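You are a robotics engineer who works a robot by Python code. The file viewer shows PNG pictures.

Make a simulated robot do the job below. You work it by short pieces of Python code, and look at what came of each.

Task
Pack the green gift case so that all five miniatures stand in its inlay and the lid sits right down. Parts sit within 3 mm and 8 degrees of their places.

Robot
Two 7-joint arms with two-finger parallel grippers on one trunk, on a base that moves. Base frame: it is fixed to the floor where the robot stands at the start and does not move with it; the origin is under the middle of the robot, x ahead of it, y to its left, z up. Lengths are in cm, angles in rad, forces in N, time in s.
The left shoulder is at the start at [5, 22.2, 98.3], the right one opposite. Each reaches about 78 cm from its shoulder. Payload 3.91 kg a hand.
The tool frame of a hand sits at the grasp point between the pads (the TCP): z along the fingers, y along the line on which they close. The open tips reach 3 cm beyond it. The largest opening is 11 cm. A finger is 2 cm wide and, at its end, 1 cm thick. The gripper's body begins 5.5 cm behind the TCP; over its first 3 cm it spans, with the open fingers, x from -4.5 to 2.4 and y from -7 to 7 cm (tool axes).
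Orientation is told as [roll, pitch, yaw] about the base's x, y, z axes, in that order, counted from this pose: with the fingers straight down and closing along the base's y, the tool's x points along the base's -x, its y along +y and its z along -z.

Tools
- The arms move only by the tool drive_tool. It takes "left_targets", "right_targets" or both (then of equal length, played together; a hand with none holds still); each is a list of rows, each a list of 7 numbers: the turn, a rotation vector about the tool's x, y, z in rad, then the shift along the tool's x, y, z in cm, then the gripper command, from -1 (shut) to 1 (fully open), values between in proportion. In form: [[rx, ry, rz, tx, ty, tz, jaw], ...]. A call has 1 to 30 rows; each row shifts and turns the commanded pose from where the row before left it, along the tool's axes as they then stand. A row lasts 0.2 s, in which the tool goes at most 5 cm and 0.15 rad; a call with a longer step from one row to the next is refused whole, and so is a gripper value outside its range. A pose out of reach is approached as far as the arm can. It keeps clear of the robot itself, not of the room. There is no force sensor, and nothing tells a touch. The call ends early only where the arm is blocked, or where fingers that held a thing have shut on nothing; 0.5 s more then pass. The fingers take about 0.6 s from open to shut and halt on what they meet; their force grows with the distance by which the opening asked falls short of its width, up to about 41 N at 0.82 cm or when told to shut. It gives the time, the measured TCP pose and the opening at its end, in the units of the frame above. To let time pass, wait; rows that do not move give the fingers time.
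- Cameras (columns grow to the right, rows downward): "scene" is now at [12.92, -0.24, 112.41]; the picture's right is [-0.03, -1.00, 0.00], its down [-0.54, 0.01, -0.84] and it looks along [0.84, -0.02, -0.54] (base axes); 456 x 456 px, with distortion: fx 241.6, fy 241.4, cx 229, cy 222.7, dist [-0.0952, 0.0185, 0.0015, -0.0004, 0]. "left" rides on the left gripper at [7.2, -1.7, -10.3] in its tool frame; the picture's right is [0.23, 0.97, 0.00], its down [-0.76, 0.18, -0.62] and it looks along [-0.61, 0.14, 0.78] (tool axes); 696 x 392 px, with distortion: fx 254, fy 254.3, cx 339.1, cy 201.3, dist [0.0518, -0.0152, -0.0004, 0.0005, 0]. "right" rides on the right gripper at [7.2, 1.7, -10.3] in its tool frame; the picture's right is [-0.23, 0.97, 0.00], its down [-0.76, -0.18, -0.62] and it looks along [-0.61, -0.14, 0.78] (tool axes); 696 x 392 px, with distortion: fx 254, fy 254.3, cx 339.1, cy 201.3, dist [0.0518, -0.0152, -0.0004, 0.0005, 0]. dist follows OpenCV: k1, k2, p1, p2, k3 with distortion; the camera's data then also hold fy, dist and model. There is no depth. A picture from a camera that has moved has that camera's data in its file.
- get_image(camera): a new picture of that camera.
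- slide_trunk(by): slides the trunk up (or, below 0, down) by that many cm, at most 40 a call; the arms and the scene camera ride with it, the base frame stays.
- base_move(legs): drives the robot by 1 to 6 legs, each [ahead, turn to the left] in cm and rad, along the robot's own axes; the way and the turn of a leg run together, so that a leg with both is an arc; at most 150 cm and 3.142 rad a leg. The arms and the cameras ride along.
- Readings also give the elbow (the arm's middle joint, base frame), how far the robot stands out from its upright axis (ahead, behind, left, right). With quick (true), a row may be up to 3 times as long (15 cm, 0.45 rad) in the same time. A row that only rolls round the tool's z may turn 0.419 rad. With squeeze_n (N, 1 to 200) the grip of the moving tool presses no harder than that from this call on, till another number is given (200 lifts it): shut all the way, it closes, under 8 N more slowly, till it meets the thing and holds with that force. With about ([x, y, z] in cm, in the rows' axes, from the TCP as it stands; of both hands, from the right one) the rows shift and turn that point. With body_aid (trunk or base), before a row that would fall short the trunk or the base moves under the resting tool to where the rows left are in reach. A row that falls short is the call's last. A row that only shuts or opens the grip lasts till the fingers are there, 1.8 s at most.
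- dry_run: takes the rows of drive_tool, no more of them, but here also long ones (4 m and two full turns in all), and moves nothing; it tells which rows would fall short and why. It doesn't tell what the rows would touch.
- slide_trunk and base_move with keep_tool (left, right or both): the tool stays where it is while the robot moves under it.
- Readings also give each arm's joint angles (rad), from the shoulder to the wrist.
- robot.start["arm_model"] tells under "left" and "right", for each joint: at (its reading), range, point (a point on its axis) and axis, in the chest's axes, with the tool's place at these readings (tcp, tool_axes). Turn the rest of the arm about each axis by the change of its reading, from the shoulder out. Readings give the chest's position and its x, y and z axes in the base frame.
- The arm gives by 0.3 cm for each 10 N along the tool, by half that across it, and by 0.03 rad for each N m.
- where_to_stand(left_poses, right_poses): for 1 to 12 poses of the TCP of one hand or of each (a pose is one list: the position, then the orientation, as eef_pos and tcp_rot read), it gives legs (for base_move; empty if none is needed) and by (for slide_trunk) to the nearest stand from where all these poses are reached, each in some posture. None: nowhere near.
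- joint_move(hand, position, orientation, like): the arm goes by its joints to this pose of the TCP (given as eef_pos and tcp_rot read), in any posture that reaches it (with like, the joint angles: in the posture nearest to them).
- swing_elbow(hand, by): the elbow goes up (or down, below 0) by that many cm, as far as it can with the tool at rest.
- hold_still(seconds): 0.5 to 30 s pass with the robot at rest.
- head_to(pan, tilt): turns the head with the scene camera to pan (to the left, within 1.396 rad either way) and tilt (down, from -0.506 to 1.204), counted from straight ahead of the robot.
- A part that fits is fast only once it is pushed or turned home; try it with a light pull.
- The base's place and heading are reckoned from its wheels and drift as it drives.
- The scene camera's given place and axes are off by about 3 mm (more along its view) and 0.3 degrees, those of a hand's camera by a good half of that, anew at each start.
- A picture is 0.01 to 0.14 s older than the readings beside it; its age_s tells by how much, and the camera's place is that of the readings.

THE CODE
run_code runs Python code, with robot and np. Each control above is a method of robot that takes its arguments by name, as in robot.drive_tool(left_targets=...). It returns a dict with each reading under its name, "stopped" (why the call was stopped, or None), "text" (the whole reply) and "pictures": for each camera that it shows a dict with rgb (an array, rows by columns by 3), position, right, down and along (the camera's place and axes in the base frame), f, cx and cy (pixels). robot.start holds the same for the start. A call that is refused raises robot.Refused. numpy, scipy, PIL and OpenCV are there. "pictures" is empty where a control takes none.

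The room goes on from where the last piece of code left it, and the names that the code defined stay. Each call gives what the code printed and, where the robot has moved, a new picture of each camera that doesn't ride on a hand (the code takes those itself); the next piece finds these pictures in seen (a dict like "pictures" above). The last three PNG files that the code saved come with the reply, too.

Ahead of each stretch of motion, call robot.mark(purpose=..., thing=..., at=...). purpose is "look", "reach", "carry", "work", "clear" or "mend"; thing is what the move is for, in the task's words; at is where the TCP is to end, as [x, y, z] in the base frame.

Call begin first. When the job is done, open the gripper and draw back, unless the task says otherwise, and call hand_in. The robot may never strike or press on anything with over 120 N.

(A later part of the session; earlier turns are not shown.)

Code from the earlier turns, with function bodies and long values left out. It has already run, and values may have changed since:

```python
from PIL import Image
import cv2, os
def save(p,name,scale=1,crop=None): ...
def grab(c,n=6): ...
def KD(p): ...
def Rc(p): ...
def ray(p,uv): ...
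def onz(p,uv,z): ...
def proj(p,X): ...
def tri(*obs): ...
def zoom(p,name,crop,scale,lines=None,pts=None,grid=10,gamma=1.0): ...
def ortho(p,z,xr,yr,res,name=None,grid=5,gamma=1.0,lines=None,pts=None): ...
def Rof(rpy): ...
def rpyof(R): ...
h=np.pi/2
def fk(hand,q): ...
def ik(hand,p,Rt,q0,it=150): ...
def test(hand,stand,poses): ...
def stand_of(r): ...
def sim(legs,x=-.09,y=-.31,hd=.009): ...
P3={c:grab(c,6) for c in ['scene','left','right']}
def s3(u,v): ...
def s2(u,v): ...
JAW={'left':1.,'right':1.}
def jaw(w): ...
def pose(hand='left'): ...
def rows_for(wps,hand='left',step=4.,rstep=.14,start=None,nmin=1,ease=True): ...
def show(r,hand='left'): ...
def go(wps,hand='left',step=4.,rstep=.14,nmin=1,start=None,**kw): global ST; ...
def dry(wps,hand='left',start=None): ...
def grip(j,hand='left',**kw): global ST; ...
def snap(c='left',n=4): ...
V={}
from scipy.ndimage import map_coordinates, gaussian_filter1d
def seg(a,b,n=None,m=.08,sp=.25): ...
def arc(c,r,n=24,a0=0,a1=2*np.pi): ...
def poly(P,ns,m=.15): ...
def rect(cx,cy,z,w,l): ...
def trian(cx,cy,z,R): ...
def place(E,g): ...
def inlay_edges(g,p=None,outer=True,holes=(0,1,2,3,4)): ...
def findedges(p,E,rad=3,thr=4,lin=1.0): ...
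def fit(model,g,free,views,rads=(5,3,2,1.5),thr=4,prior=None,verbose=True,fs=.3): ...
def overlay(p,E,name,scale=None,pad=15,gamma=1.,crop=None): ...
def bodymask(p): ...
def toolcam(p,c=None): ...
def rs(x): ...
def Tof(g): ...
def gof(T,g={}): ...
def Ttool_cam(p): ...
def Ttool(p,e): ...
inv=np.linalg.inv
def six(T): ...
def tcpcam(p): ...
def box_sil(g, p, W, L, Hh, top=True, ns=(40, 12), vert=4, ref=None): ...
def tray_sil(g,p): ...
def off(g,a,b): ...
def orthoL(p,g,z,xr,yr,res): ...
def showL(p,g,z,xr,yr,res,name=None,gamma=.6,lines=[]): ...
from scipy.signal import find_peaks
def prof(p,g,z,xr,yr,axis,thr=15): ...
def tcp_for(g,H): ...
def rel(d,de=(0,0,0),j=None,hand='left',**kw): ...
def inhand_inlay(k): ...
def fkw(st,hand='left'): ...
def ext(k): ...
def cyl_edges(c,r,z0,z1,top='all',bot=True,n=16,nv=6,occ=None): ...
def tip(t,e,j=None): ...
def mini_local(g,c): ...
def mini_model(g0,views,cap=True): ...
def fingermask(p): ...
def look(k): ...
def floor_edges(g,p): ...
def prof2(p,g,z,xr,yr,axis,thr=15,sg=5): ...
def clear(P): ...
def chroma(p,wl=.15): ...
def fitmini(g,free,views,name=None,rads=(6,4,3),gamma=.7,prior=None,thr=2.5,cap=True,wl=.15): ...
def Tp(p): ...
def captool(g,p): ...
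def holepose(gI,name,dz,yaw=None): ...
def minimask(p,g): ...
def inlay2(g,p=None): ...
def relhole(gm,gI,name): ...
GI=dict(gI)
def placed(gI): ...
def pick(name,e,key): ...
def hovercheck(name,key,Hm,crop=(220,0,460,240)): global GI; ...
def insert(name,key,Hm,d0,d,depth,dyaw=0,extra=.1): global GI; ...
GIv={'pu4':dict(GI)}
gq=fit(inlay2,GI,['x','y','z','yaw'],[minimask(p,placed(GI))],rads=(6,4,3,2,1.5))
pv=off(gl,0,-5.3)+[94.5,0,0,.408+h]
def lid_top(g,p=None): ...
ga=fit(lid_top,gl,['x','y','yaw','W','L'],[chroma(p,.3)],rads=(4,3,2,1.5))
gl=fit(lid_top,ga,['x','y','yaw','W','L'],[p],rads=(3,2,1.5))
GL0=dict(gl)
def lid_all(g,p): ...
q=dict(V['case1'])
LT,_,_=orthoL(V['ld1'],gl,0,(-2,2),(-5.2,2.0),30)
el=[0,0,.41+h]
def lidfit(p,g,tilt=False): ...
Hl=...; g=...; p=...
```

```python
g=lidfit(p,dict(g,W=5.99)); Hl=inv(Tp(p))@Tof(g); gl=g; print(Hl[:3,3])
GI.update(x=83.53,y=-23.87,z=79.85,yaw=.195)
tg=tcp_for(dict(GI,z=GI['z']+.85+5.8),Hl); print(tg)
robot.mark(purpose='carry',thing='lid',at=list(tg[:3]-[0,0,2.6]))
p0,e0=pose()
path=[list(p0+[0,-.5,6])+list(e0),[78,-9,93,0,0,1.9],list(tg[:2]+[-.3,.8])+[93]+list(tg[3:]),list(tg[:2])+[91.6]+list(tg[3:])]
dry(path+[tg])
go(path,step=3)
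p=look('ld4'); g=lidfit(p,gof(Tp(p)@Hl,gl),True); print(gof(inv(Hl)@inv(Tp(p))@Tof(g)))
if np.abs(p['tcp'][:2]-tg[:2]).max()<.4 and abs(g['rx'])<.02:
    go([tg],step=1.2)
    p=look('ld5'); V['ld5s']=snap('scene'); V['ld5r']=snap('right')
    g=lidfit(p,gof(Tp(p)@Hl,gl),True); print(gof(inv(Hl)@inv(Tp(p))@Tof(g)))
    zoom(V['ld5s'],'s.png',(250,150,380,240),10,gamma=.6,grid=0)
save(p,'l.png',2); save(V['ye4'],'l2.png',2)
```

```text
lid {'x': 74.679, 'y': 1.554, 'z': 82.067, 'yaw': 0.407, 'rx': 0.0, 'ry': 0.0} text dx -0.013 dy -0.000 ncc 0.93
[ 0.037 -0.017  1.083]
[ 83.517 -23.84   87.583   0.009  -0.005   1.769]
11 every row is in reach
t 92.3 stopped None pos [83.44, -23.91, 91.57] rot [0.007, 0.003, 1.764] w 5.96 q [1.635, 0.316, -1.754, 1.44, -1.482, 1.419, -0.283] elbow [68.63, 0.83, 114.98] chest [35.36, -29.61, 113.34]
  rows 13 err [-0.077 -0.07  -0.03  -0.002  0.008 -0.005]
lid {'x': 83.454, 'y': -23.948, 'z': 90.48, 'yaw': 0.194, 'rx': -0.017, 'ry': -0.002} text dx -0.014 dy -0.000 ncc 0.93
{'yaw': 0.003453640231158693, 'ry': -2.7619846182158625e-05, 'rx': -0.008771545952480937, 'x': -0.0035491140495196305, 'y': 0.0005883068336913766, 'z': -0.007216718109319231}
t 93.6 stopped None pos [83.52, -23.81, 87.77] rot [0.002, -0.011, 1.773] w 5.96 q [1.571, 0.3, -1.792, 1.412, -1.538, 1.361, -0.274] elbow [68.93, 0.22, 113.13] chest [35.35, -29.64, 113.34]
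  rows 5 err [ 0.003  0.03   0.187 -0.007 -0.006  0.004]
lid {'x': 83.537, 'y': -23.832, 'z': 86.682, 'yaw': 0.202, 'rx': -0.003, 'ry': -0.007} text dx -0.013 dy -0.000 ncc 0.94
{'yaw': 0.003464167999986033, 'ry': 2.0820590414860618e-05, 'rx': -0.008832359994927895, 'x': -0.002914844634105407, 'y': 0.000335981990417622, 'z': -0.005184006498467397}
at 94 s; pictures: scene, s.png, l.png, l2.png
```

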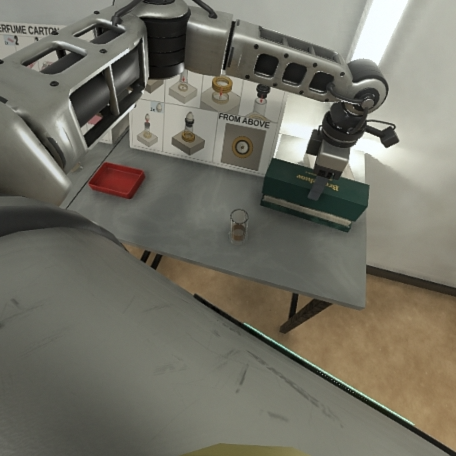

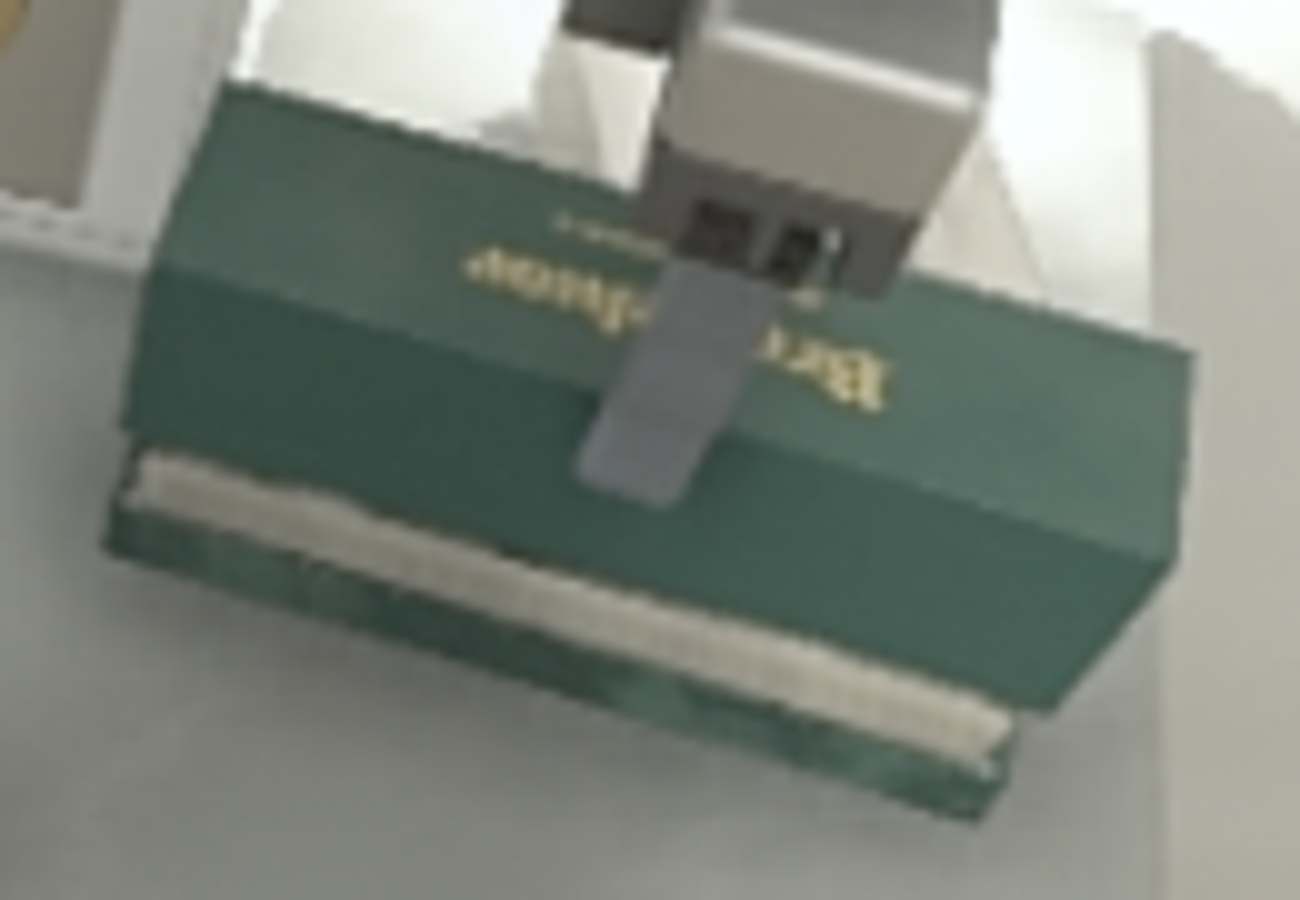

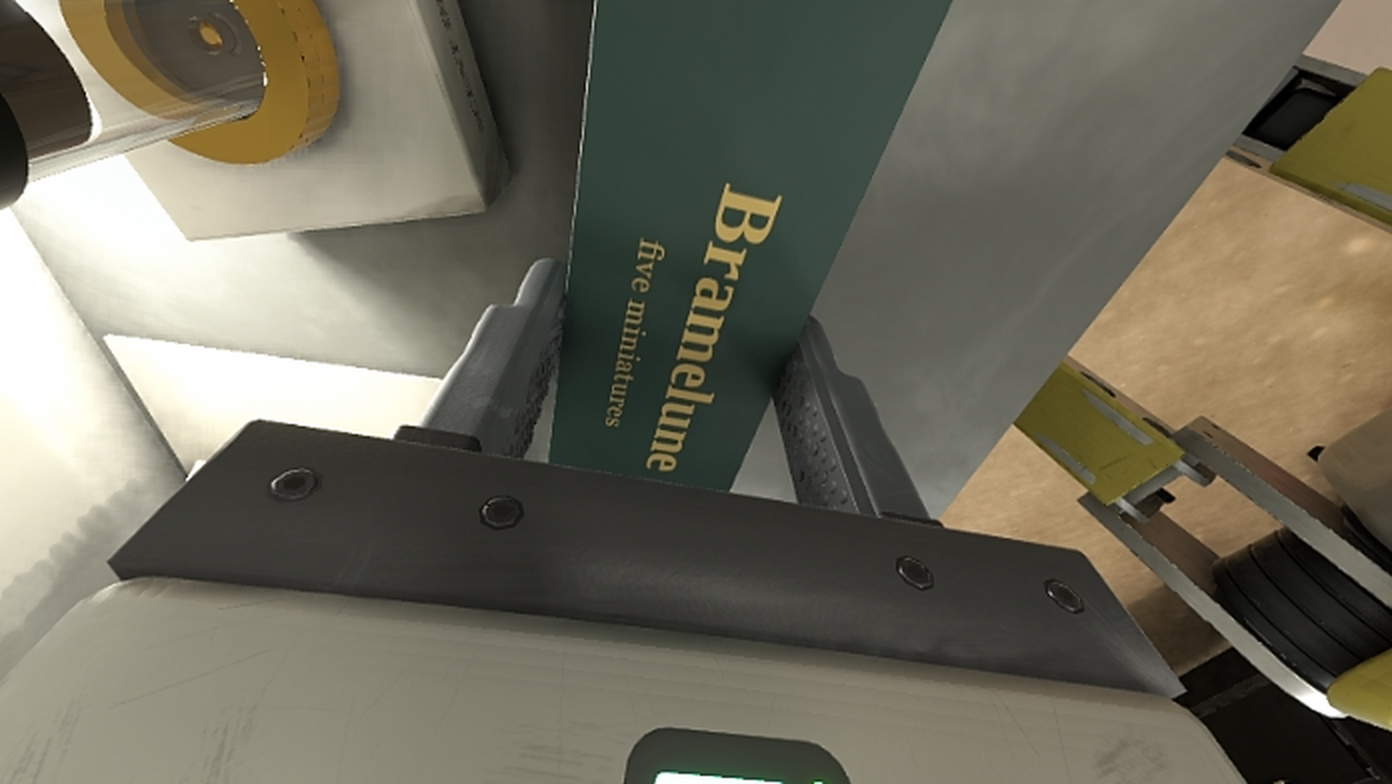

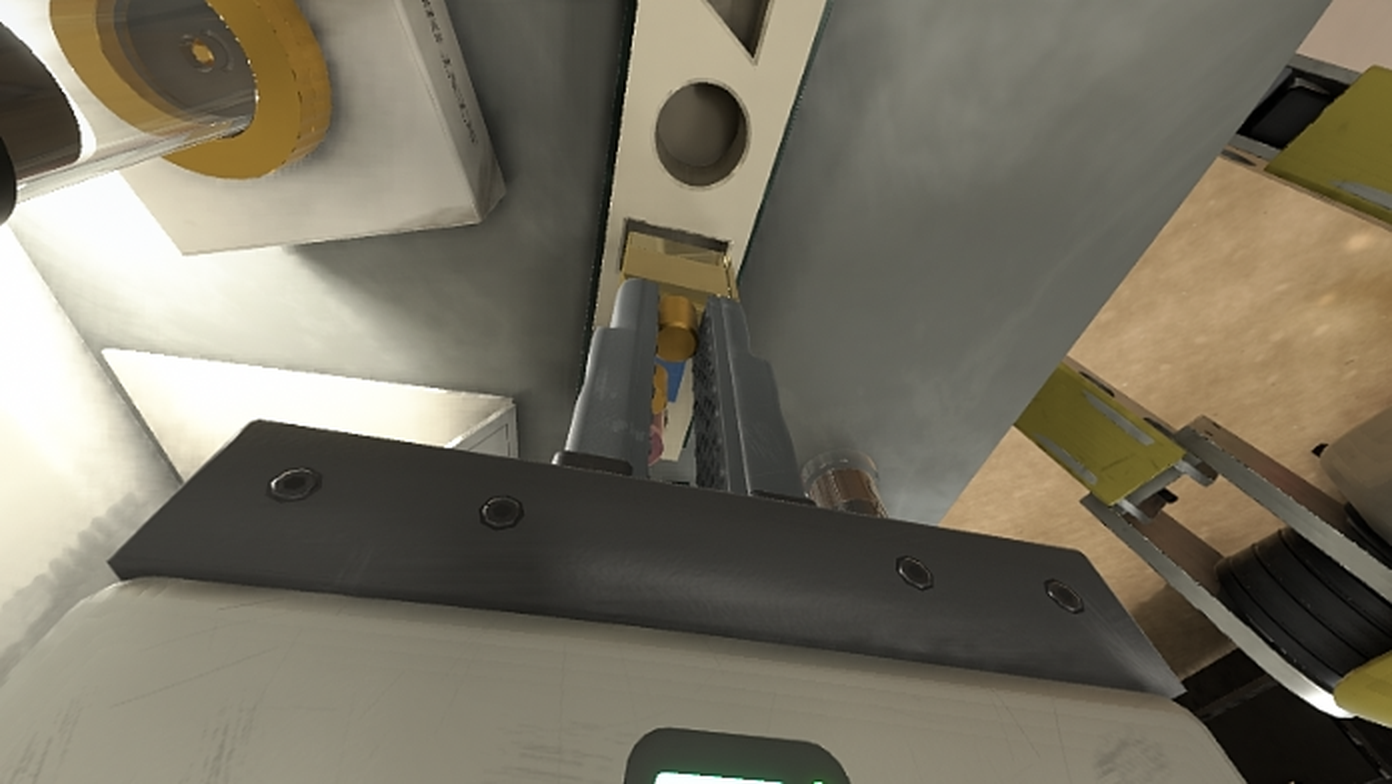

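```python
ref=V['ye4']
gref=fit(inlay2,dict(GI,x=83.517,y=-23.906,z=79.819,yaw=.197),['x','y','z','yaw'],[minimask(ref,placed(GI)[:2]+[dict(placed(GI)[2],z=GI['z']+.75,sunk=0)])],rads=(2,1.5))
def lm(uv0,uv1,z,n,z1=None):
    a=onz(ref,s2(*uv0),z); b=onz(ref,s2(*uv1),z if z1 is None else z1)
    E=seg(a,b,n,.02)
    for rad in(3,1.5):
        q,nn,ok=findedges(ref,E,rad,3); E=E[ok]; E[:,:3]=[onz(ref,u,zz) for u,zz in zip(q[ok],E[:,2])]
    return E
def lmcurve(pts,z,n):
    return np.vstack([lm(a,b,z,n) for a,b in zip(pts[:-1],pts[1:])])
LM=np.vstack([lm((186,254),(270,245),79.8,12),lm((310,241),(470,224),79.8,25),lm((124,175),(181,251),79.8,20),lm((447,20),(500,170),76.3,20),lm((112,349),(410,386),76.3,30),
  lm((104,354),(172,468),76.5,12,83),lm((1328,5),(1298,48),76.3,8),lm((1215,162),(1072,352),76.3,25),lm((1010,436),(960,502),76.3,10),
  lmcurve([(166,159),(190,171),(215,178),(240,179),(265,175)],82.2,4),lmcurve([(52,25),(62,52),(80,80),(105,110)],82.2,4),lmcurve([(30,48),(52,75),(70,103),(79,130)],85,4)])
def lmodel(g,p):
    E=LM.copy(); E[:,:3]-=[gref['x'],gref['y'],gref['z']]; return place(E,g)
def locate(p):
    g=dict(x=gref['x'],y=gref['y'],z=gref['z'],yaw=0,rx=0,ry=0)
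    g=fit(lmodel,g,['x','y','z','yaw','rx','ry'],[p],rads=(5,3,2,1.5,1.5),prior={'rx':.005,'ry':.005})
    T0=np.eye(4); T0[:3,3]=[-gref['x'],-gref['y'],-gref['z']]
    return gof(Tof(g)@T0@Tof(gref),gref)
for k,gg in [('ye5',dict(x=83.587,y=-23.919,z=79.822,yaw=.193)),('bl4',dict(x=83.491,y=-23.883,z=79.809,yaw=.191)),('pu4',GIv['pu4']),('case1',GIv['case1'])]:
    gx=locate(V[k]); print('   check',k,[round(gx[c]-gg[c],3) for c in('x','y','z','yaw')])
p=V['ld5']; gx=locate(p)
gl5=lidfit(p,gof(Tp(p)@Hl,gl))
def corners(gl5,gx): return (inv(Tof(gx))@np.c_[place(rect(0,0,-5.8,5.0,20.4),gl5),np.ones(4)].T).T[:,:3]-rect(0,0,0,5,20.4)
print(corners(gl5,gx)); print(corners(gof(Tp(p)@Hl,gl),gx))
GL0=dict(gl5)
for c in 'sr':
    a=dict(V['ld5'+c],rgb=V['ld1'+c]['rgb']); a['mask']=np.ones(a['rgb'].shape[:2],np.uint8)
    V['_'+c]=minimask(a,placed(GI))
ge=fit(lambda g,p:place(poly(rect(0,0,0,g['W'],g['L']),[60,20],.04),g),gx,['x','y','z','yaw'],[dict(V['_s'],position=ext('ld5')[0]['position']),dict(V['_r'],position=ext('ld5')[1]['position'])],rads=(3,2,1.5))
vs=[]
for c in 'sr':
    gq=fit(lambda g,p:place(poly(rect(0,0,0,g['W'],g['L']),[60,20],.04),g),gx,['x','y','yaw','W','L'],[V['_'+c]],rads=(3,2,1.5))
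    b=dict(V['ld5'+c]); b['position']=b['position']-[gq['x']-gx['x'],gq['y']-gx['y'],0]; vs.append(b)
    gz=fit(lid_all,gl5,['x','y','yaw','W','L'],[b],rads=(2,1.5,1.5),thr=2.5); print(c,corners(gz,dict(gx,yaw=gq['yaw']))[:2])
overlay(vs[0],lid_all(gl5,vs[0]),'s.png',9,gamma=.6);overlay(vs[1],lid_all(gl5,vs[1]),'r.png',7,gamma=.6)
```

```text
x=83.517(0.001) y=-23.907(0.002) z=79.817(0.006) yaw=0.197(0.000) | n 131 med 0.07 out 1
x=83.598(0.004) y=-23.955(0.008) z=79.814(0.003) yaw=-0.003(0.000) rx=-0.002(0.000) ry=-0.001(0.000) | n 178 med 0.12 out 7
   check ye5 [0.011, -0.036, -0.008, 0.001]
x=83.468(0.006) y=-23.888(0.006) z=79.817(0.002) yaw=-0.003(0.000) rx=-0.002(0.000) ry=0.000(0.000) | n 140 med 0.09 out 0
   check bl4 [-0.023, -0.005, 0.008, 0.003]
x=83.490(0.006) y=-23.827(0.015) z=79.886(0.004) yaw=-0.004(0.001) rx=0.000(0.001) ry=0.004(0.001) | n 194 med 0.16 out 35
   check pu4 [0.019, -0.028, -0.001, -0.002]
x=83.581(0.008) y=-23.841(0.020) z=79.990(0.006) yaw=-0.004(0.001) rx=0.001(0.001) ry=0.006(0.001) | n 160 med 0.15 out 17
   check case1 [0.022, -0.041, 0.057, -0.003]
x=83.473(0.003) y=-23.914(0.006) z=79.944(0.002) yaw=-0.003(0.000) rx=0.001(0.000) ry=0.002(0.000) | n 204 med 0.09 out 14
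lid {'x': 83.552, 'y': -23.847, 'z': 86.72, 'yaw': 0.2, 'rx': 0.006, 'ry': -0.007} text dx -0.017 dy -0.000 ncc 0.95
[[0.192 0.102 0.946]
 [0.067 0.101 1.049]
 [0.068 0.071 1.007]
 [0.192 0.072 0.904]]
[[0.175 0.118 0.913]
 [0.065 0.117 1.016]
 [0.065 0.09  0.973]
 [0.175 0.091 0.87 ]]
x=83.449(0.007) y=-23.723(0.007) z=79.726(0.013) yaw=0.196(0.000) | n 162 med 0.08 out 27
x=80.493(0.001) y=-24.074(0.001) yaw=0.198(0.000) W=-0.000(0.002) L=20.129(0.002) | n 153 med 0.02 out 0
x=84.108(0.013) y=-23.703(0.009) yaw=0.197(0.001) W=5.665(0.026) L=21.071(0.017) | n 153 med 0.13 out 44
s [[0.701 0.118 0.947]
 [0.706 0.117 1.05 ]]
x=83.592(0.003) y=-23.711(0.003) yaw=0.195(0.000) W=5.093(0.006) L=20.474(0.006) | n 81 med 0.04 out 0
x=83.518(0.019) y=-23.849(0.028) yaw=0.192(0.003) W=5.907(0.044) L=21.512(0.053) | n 250 med 0.36 out 37
r [[0.066 0.083 0.946]
 [0.125 0.083 1.049]]
at 94 s; pictures: s.png, r.png
```

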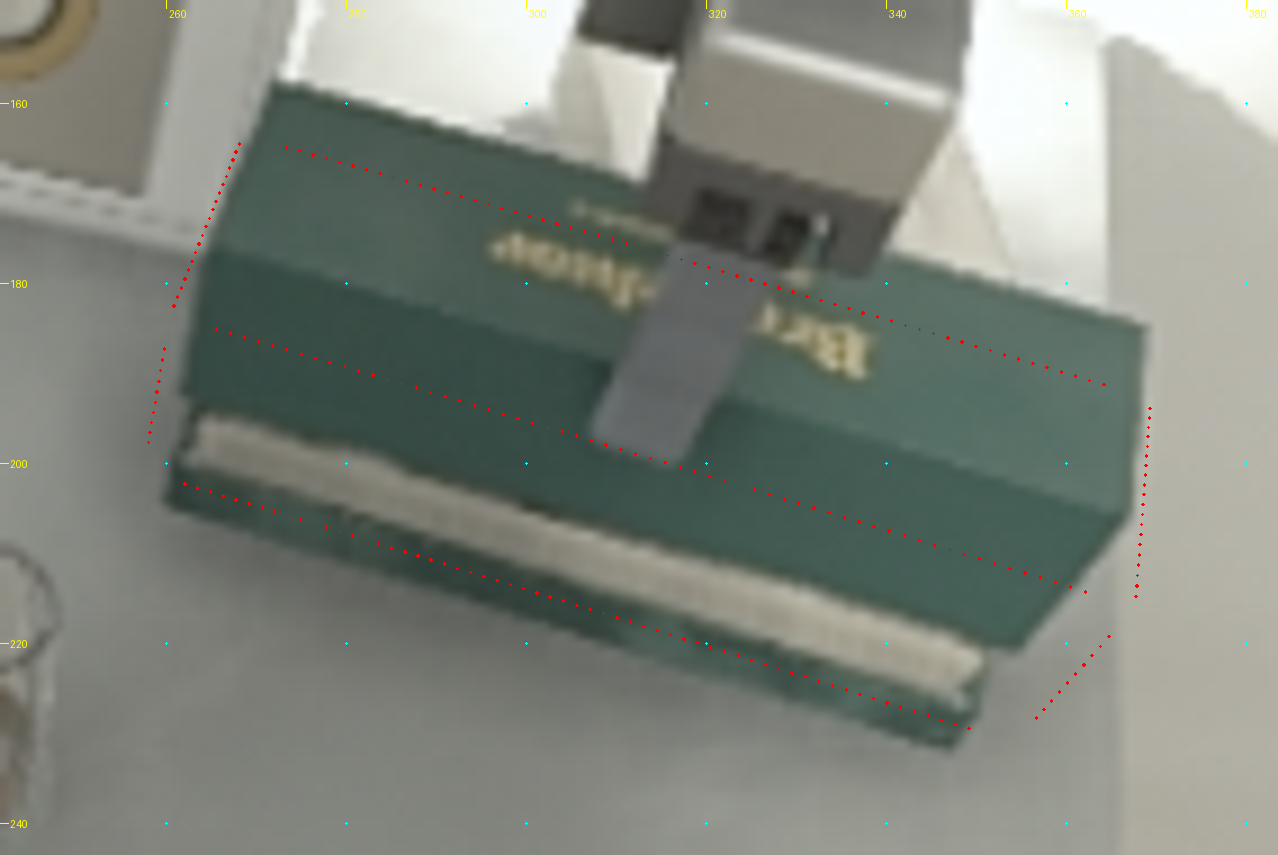

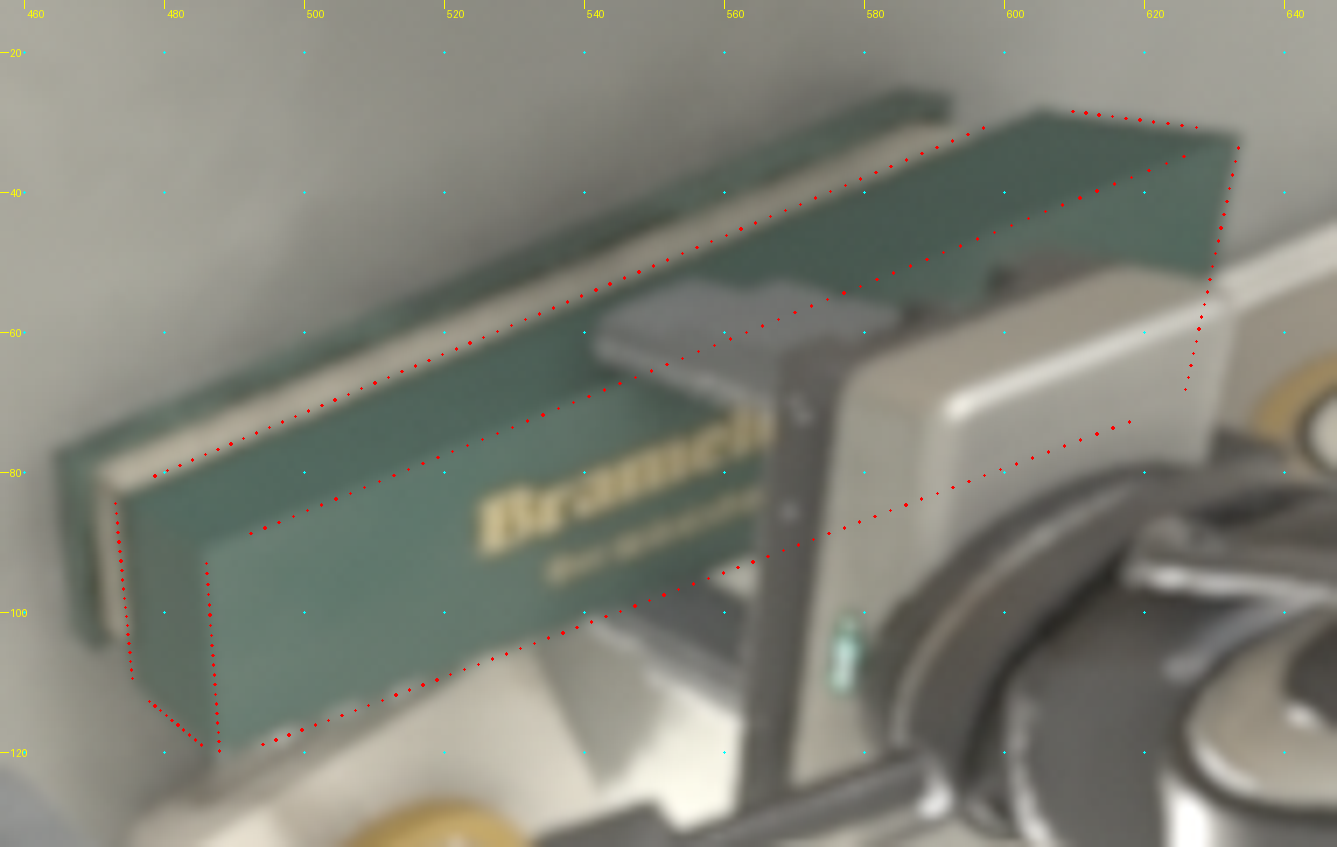

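```python
def slip(p):
    out=[]
    for (u0,v0,u1,v1) in [(350,85,395,135),(318,200,345,238)]:
        a=V['ld3']['rgb'][v0:v1,u0:u1,0].astype(np.float32); b=p['rgb'][v0-6:v1+6,u0-6:u1+6,0].astype(np.float32)
        R=cv2.matchTemplate(b,a,cv2.TM_CCOEFF_NORMED); i,j=np.clip(np.unravel_index(R.argmax(),R.shape),1,11)
        out.append((round(float(j-6+.5*(R[i,j-1]-R[i,j+1])/(R[i,j-1]-2*R[i,j]+R[i,j+1])),2),round(float(i-6+.5*(R[i-1,j]-R[i+1,j])/(R[i-1,j]-2*R[i,j]+R[i+1,j])),2)))
    return out
print('slip px',slip(V['ld5']))
w=np.array(off(GI,-.14,-.09))-[GI['x'],GI['y']]
rel([w[0],w[1],-.65],de=(0,0,-.005),step=.3)
def lidcheck(k):
    p=look(k); gx=locate(p); c=corners(gof(Tp(p)@Hl,gl),gx); print(c,'slip px',slip(p)); return c
c=lidcheck('ld6')
```

```text
slip px [(0.01, -0.0), (-0.02, -0.02)]
t 94.8 stopped None pos [83.36, -23.99, 87.03] rot [0.0, -0.008, 1.765] w 5.96 q [1.559, 0.297, -1.798, 1.414, -1.546, 1.351, -0.276] elbow [68.81, 0.02, 112.55] chest [35.35, -29.64, 113.34]
  rows 4 err [-0.04  -0.065 -0.09  -0.002  0.003 -0.003]
x=83.543(0.003) y=-23.974(0.007) z=79.862(0.002) yaw=-0.001(0.000) rx=-0.002(0.000) ry=-0.001(0.000) | n 202 med 0.10 out 18
[[-0.158 -0.002  0.256]
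 [-0.069 -0.002  0.356]
 [-0.069  0.019  0.315]
 [-0.157  0.02   0.214]] slip px [(0.01, -0.01), (-0.03, -0.02)]
at 95 s; pictures: scene
```

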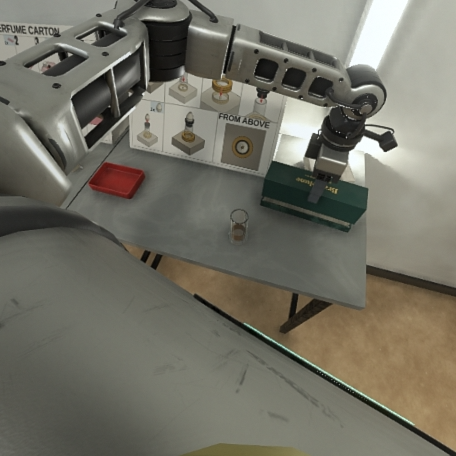

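```python
w=np.array(off(GI,.08,0))-[GI['x'],GI['y']]
p0,e0=pose(); e1=list(e0+[.002,.003,.003])
go([list(p0+[w[0],w[1],-.12])+e1,list(p0+[w[0],w[1],-1.0])+e1],step=.22)
c=lidcheck('ld7')
V['ld7s']=snap('scene');zoom(V['ld7s'],'s.png',(250,150,380,240),10,gamma=.6,grid=0)
```

```text
t 96.3 stopped None pos [83.47, -23.8, 86.03] rot [0.007, -0.009, 1.768] w 5.96 q [1.539, 0.293, -1.805, 1.396, -1.555, 1.335, -0.283] elbow [68.63, -0.11, 111.91] chest [35.35, -29.64, 113.34]
  rows 6 err [ 0.032  0.174  0.     0.005 -0.004  0.   ]
x=83.535(0.004) y=-23.842(0.009) z=79.918(0.003) yaw=-0.004(0.000) rx=0.001(0.000) ry=0.002(0.000) | n 185 med 0.12 out 8
[[-0.016  0.053 -0.788]
 [-0.052  0.053 -0.738]
 [-0.052  0.044 -0.755]
 [-0.016  0.045 -0.805]] slip px [(0.01, -0.0), (-0.03, -0.02)]
at 96 s; pictures: scene, s.png
```

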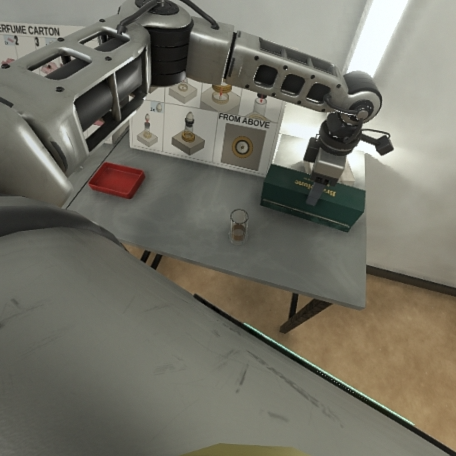

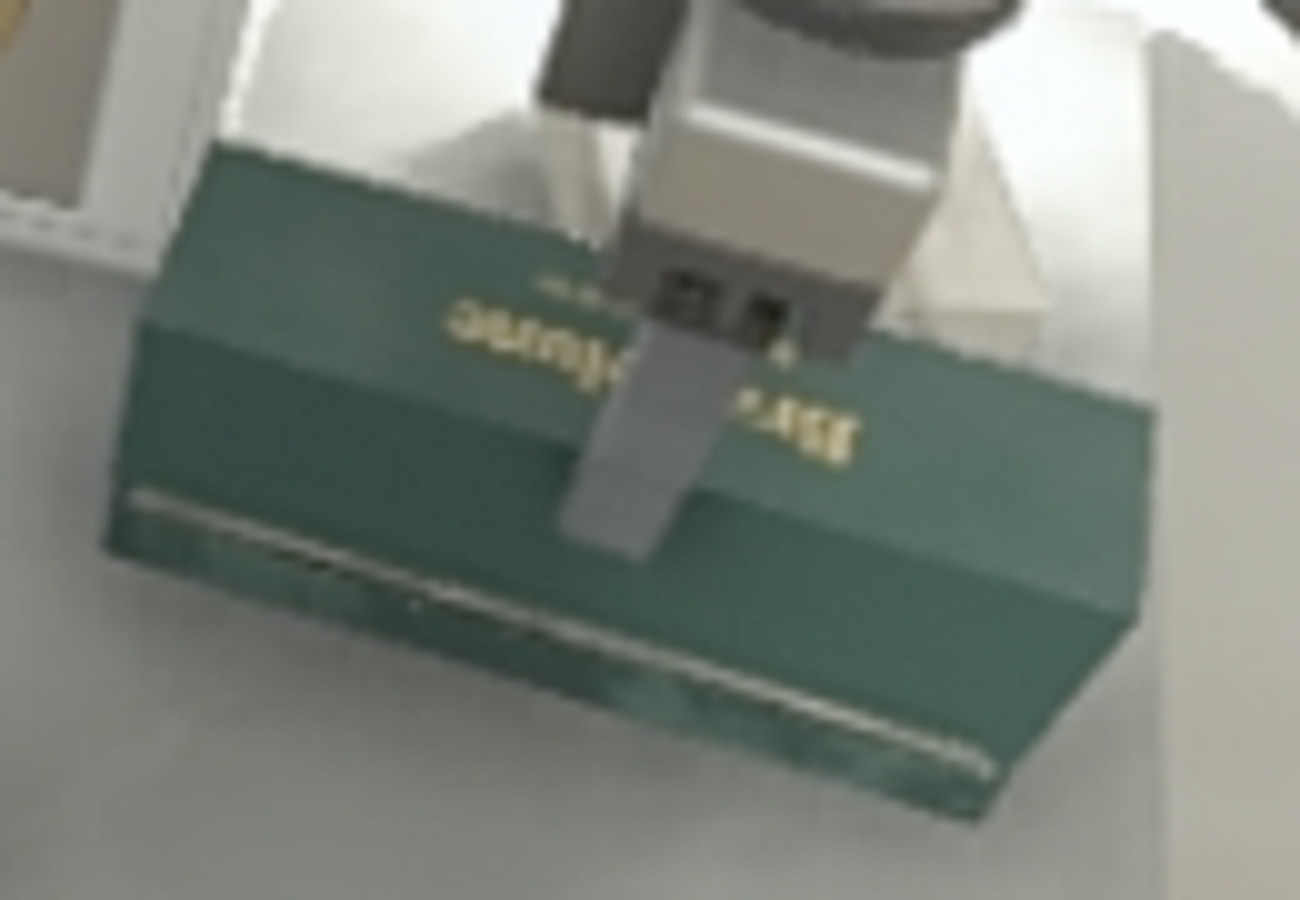

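```python
robot.mark(purpose='work',thing='lid',at=[83.47,-23.85,84.9])
rel([0,-.05,-1.45],step=.3)
c=lidcheck('ld8')
V['ld8s']=snap('scene');V['ld8r']=snap('right')
zoom(V['ld8s'],'s.png',(250,150,380,240),10,gamma=.6,grid=0)
zoom(V['ld8r'],'r.png',(450,10,640,130),7,gamma=.6,grid=0)
# tray rim relative to the inlay top, from earlier close views
def tray_rel(g,p):
    gI=p['gI']; x,y=off(gI,g['dx'],g['dy']); gg=dict(x=x,y=y,z=gI['z']-g['dz'],yaw=gI['yaw'],W=g['W'],L=g['W']+15.4)
    r0=dict(gI,z=gI['z']-1.7,W=6.05,L=21.45)
    return place(box_sil(gg,p,gg['W'],gg['L'],g['H'],ref=r0,ns=(60,24),vert=6),gg)
vs=[]
for k in ['pk6','bl1','ye1','or5']:
    q=dict(V[k]); gq=fit(inlay2,GI,['x','y','z','yaw'],[minimask(q,placed(GI)[:{'pk6':1,'bl1':1,'ye1':2,'or5':5}[k]])],rads=(8,6,4,3,2,1.5),verbose=False); q['gI']=gq
    m=np.ones_like(q['mask']); X=np.vstack([place(poly(rect(0,0,z,5,20.4),[40,6],0)[:,:3],gq) for z in(0,-1.7)]); Yc=(X-q['position'])@Rc(q).T
    X=X[np.hypot(Yc[:,0],Yc[:,1])<1.9*Yc[:,2]]
    cv2.fillConvexPoly(m,cv2.convexHull(np.round(proj(q,X)).astype(np.int32)),0); q['mask']=q['mask']&cv2.erode(m,np.ones((5,5),np.uint8)); vs.append(q)
gr=fit(tray_rel,dict(dx=0,dy=0,dz=1.7,W=6.05,H=1.8),['dx','dy','dz','W','H'],vs,rads=(4,3,2,1.5),thr=2.5)
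```

```text
t 97.7 stopped None pos [83.46, -24.03, 85.41] rot [0.009, -0.005, 1.768] w 5.96 q [1.522, 0.284, -1.808, 1.381, -1.562, 1.323, -0.29] elbow [68.77, -0.29, 111.75] chest [35.24, -29.57, 113.38]
  rows 6 err [-0.01  -0.18   0.83   0.002  0.004  0.   ]
x=83.517(0.004) y=-23.972(0.009) z=80.018(0.003) yaw=-0.004(0.001) rx=0.001(0.000) ry=0.001(0.000) | n 178 med 0.12 out 6
[[-0.041 -0.076 -1.477]
 [-0.075 -0.076 -1.498]
 [-0.075 -0.084 -1.505]
 [-0.041 -0.084 -1.483]] slip px [(0.01, 0.02), (-0.02, -0.03)]
dx=-0.080(0.007) dy=-0.185(0.005) dz=1.690(0.018) W=5.924(0.011) H=1.925(0.008) | n 293 med 0.18 out 28
at 98 s; pictures: scene, s.png, r.png
```

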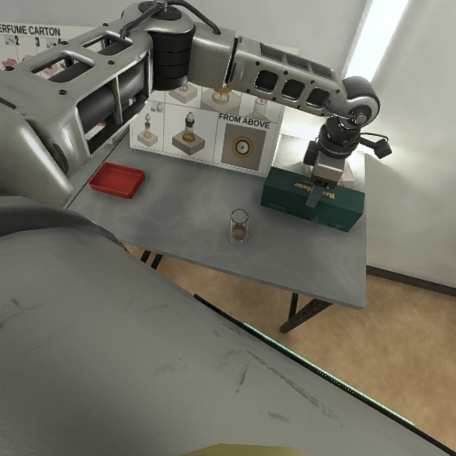

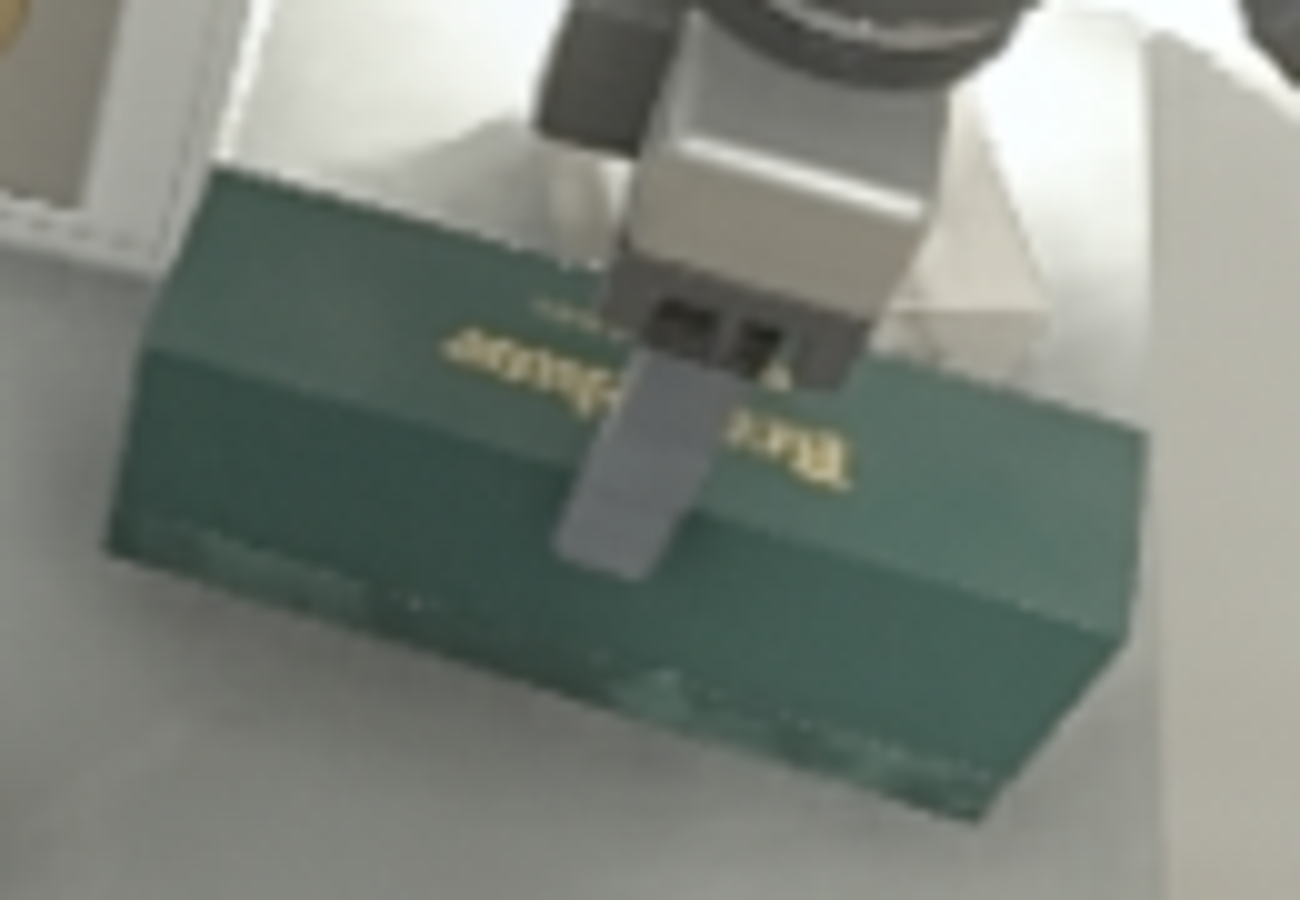

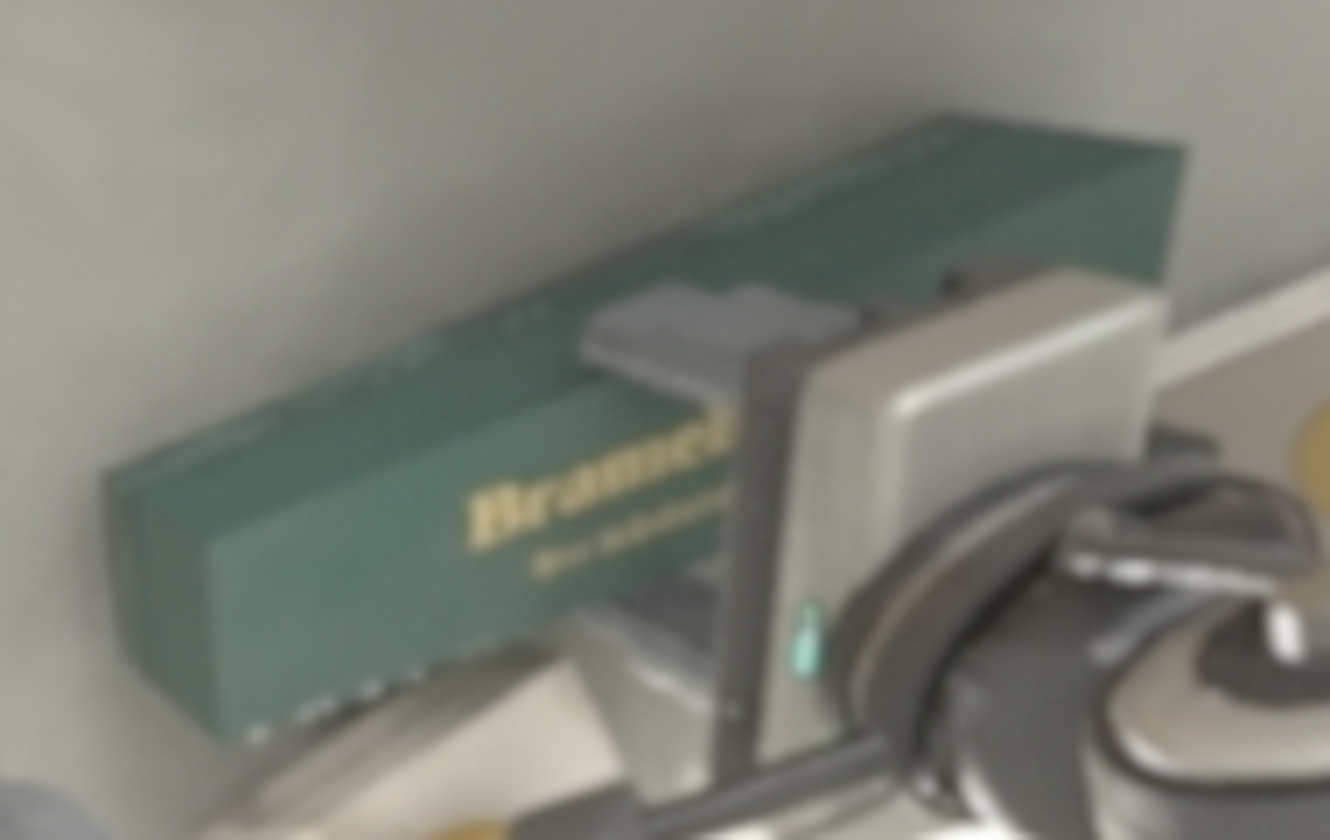

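```python
def incam(k,n):
    q=dict(V[k]); gq=fit(inlay2,GI,['x','y','z','yaw','rx','ry'],[minimask(q,placed(GI)[:n])],rads=(8,6,4,3,2,1.5),verbose=False,prior={'rx':.004,'ry':.004})
    Ti=inv(Tof(gq)); q['position']=(Ti@np.r_[q['position'],1])[:3]
    for c in('right','down','along'): q[c]=Ti[:3,:3]@q[c]
    return q
IC={k:incam(k,n) for k,n in [('pk6',1),('bl1',1),('bl2',1),('ye1',2),('ye2',2),('pu4',4),('or5',5)]}
def side(q,x0,yr,zr,res):
    ys=np.arange(yr[1],yr[0],-1/res); zs=np.arange(zr[1],zr[0],-1/res); Z,Y=np.meshgrid(zs,ys,indexing='ij')
    u=proj(q,np.stack([np.full(Z.size,x0),Y.ravel(),Z.ravel()],1)).reshape(Z.shape+(2,)).astype(np.float32)
    return cv2.remap(q['rgb'].astype(np.float32),u[...,0],u[...,1],cv2.INTER_CUBIC),zs
g0=dict(x=0,y=0,z=0,yaw=0)
prof2(IC['pu4'],g0,-1.55,(-3.6,3.6),(-10.7,-10.55),'x',80,1.5)
prof2(IC['pu4'],g0,-1.55,(-3.6,-2.6),(-10,-6),'x',80,1.5)
prof2(IC['pu4'],g0,-1.55,(2.6,3.6),(-10,-6),'x',80,1.5)
prof2(IC['pu4'],g0,-1.55,(-2,0),(-11.4,-10),'y',80,1.5)
ims=[]
for k,yr in [('pk6',(7,10)),('bl2',(-10,-7)),('ye1',(0,6)),('ye2',(0,6))]:
    a,zs=side(IC[k],-3.06,yr,(-4.2,0),100); pr=a.mean(1); D=gaussian_filter1d(pr,2,axis=0,order=1)*100; G=np.linalg.norm(D,axis=1)
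    kk,_=find_peaks(G,height=30,prominence=15); print(k,IC[k]['position'],[(round(float(zs[i]),2),int(G[i]*np.sign(D[i].sum()))) for i in kk])
    ims.append(a[:,:300])
Image.fromarray((255*(np.clip(np.hstack(ims),0,255)/255)**.5).astype(np.uint8)).save('l.png')
```

```text
x (-3.6, 3.6) (-10.7, -10.55) [(3.31, -158), (3.02, 94), (2.94, -837), (2.83, 168), (2.75, -119), (-2.96, 105), (-3.06, -697), (-3.17, 93)]
x (-3.6, -2.6) (-10, -6) [(-2.74, -315), (-2.85, 2433), (-3.07, -652)]
x (2.6, 3.6) (-10, -6) [(3.23, 142), (2.88, 376), (2.68, 420), (2.63, -942)]
y (-2, 0) (-11.4, -10) [(-10.02, -287), (-10.11, 3030), (-10.2, -484), (-10.29, 1699), (-10.37, -561), (-10.47, -1310), (-10.56, 114), (-10.76, -93), (-10.83, 263), (-10.89, -176), (-10.94, 119), (-11.15, -140), (-11.38, 263)]
pk6 [-10.818   2.772  12.114] [(-0.58, -164), (-1.01, 30), (-1.43, -58), (-1.56, 115), (-1.68, -61), (-3.58, 115), (-3.94, 43)]
bl2 [-14.009 -11.875  13.694] [(-0.19, -36), (-0.84, -190), (-1.18, -58), (-1.48, -34), (-1.6, 81), (-1.73, -126), (-3.47, -79), (-3.65, 333), (-4.04, 56)]
ye1 [-15.009  -3.786  16.033] [(-0.71, -152), (-1.16, -165), (-1.51, 87), (-1.65, -168), (-3.37, -39), (-3.56, 196), (-4.13, 45)]
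ye2 [-15.138  -4.039  13.732] [(-0.9, -191), (-1.28, -270), (-1.56, 136), (-1.68, -271), (-3.46, -41), (-3.63, 226), (-4.12, 61)]
at 98 s; pictures: l.png
```

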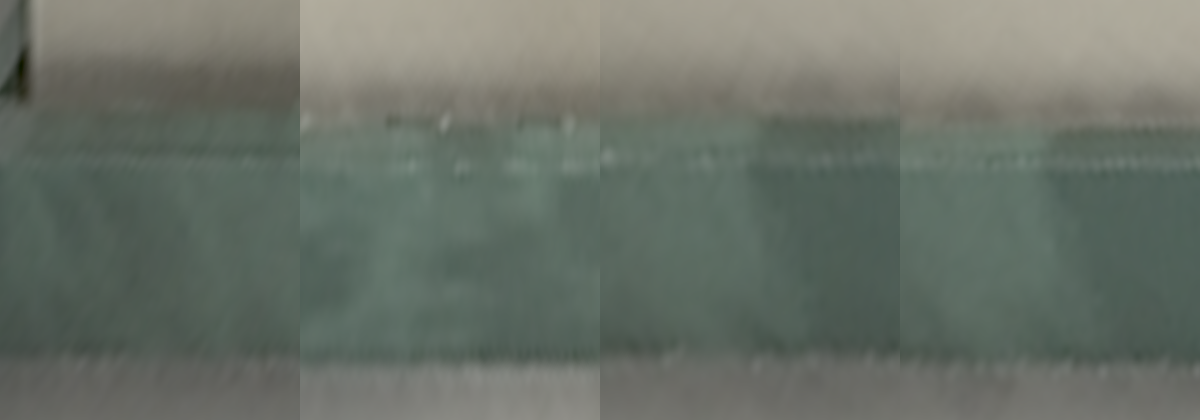

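```python
robot.mark(purpose='clear',thing='lid',at=[66,-32,92])
r=robot.drive_tool(left_targets=[[0,0,0,0,0,-.65,-1],[0,0,0,0,0,0,jaw(7.8)]]); ST=r; JAW['left']=jaw(7.8); show(r)
p0,e0=pose()
go([list(p0+[-.15,0,3.6])+list(e0)+[jaw(8.2)],[79,-26,91.5,0,0,1.72,1],[66,-32,92,0,0,1.6,1]],step=3)
p=look('end'); V['ends']=snap('scene'); V['endr']=snap('right')
save(p,'l2.png',2)
zoom(p,'l.png',(20,0,260,230),5,gamma=.5,grid=0)
a=np.hstack([P3['scene']['rgb'][20:320,60:380],V['ends']['rgb'][20:320,60:380]])
Image.fromarray(a.astype(np.uint8)).resize((1600,750),Image.LANCZOS).save('s.png')
```

```text
t 98.4 stopped None pos [83.45, -23.92, 85.2] rot [0.009, -0.004, 1.768] w 7.78 q [1.522, 0.288, -1.808, 1.384, -1.564, 1.321, -0.286] elbow [68.77, -0.29, 111.75] chest [35.29, -29.6, 113.37]
t 100.7 stopped None pos [65.86, -32.08, 91.96] rot [-0.001, -0.003, 1.604] w 10.94 q [1.679, 0.161, -1.742, 1.96, -1.531, 1.393, 0.234] elbow [69.53, -3.93, 115.91] chest [35.3, -29.53, 113.16]
  rows 9 err [-0.14  -0.08  -0.04  -0.001 -0.003  0.004]
at 101 s; pictures: scene, l2.png, l.png, s.png
```

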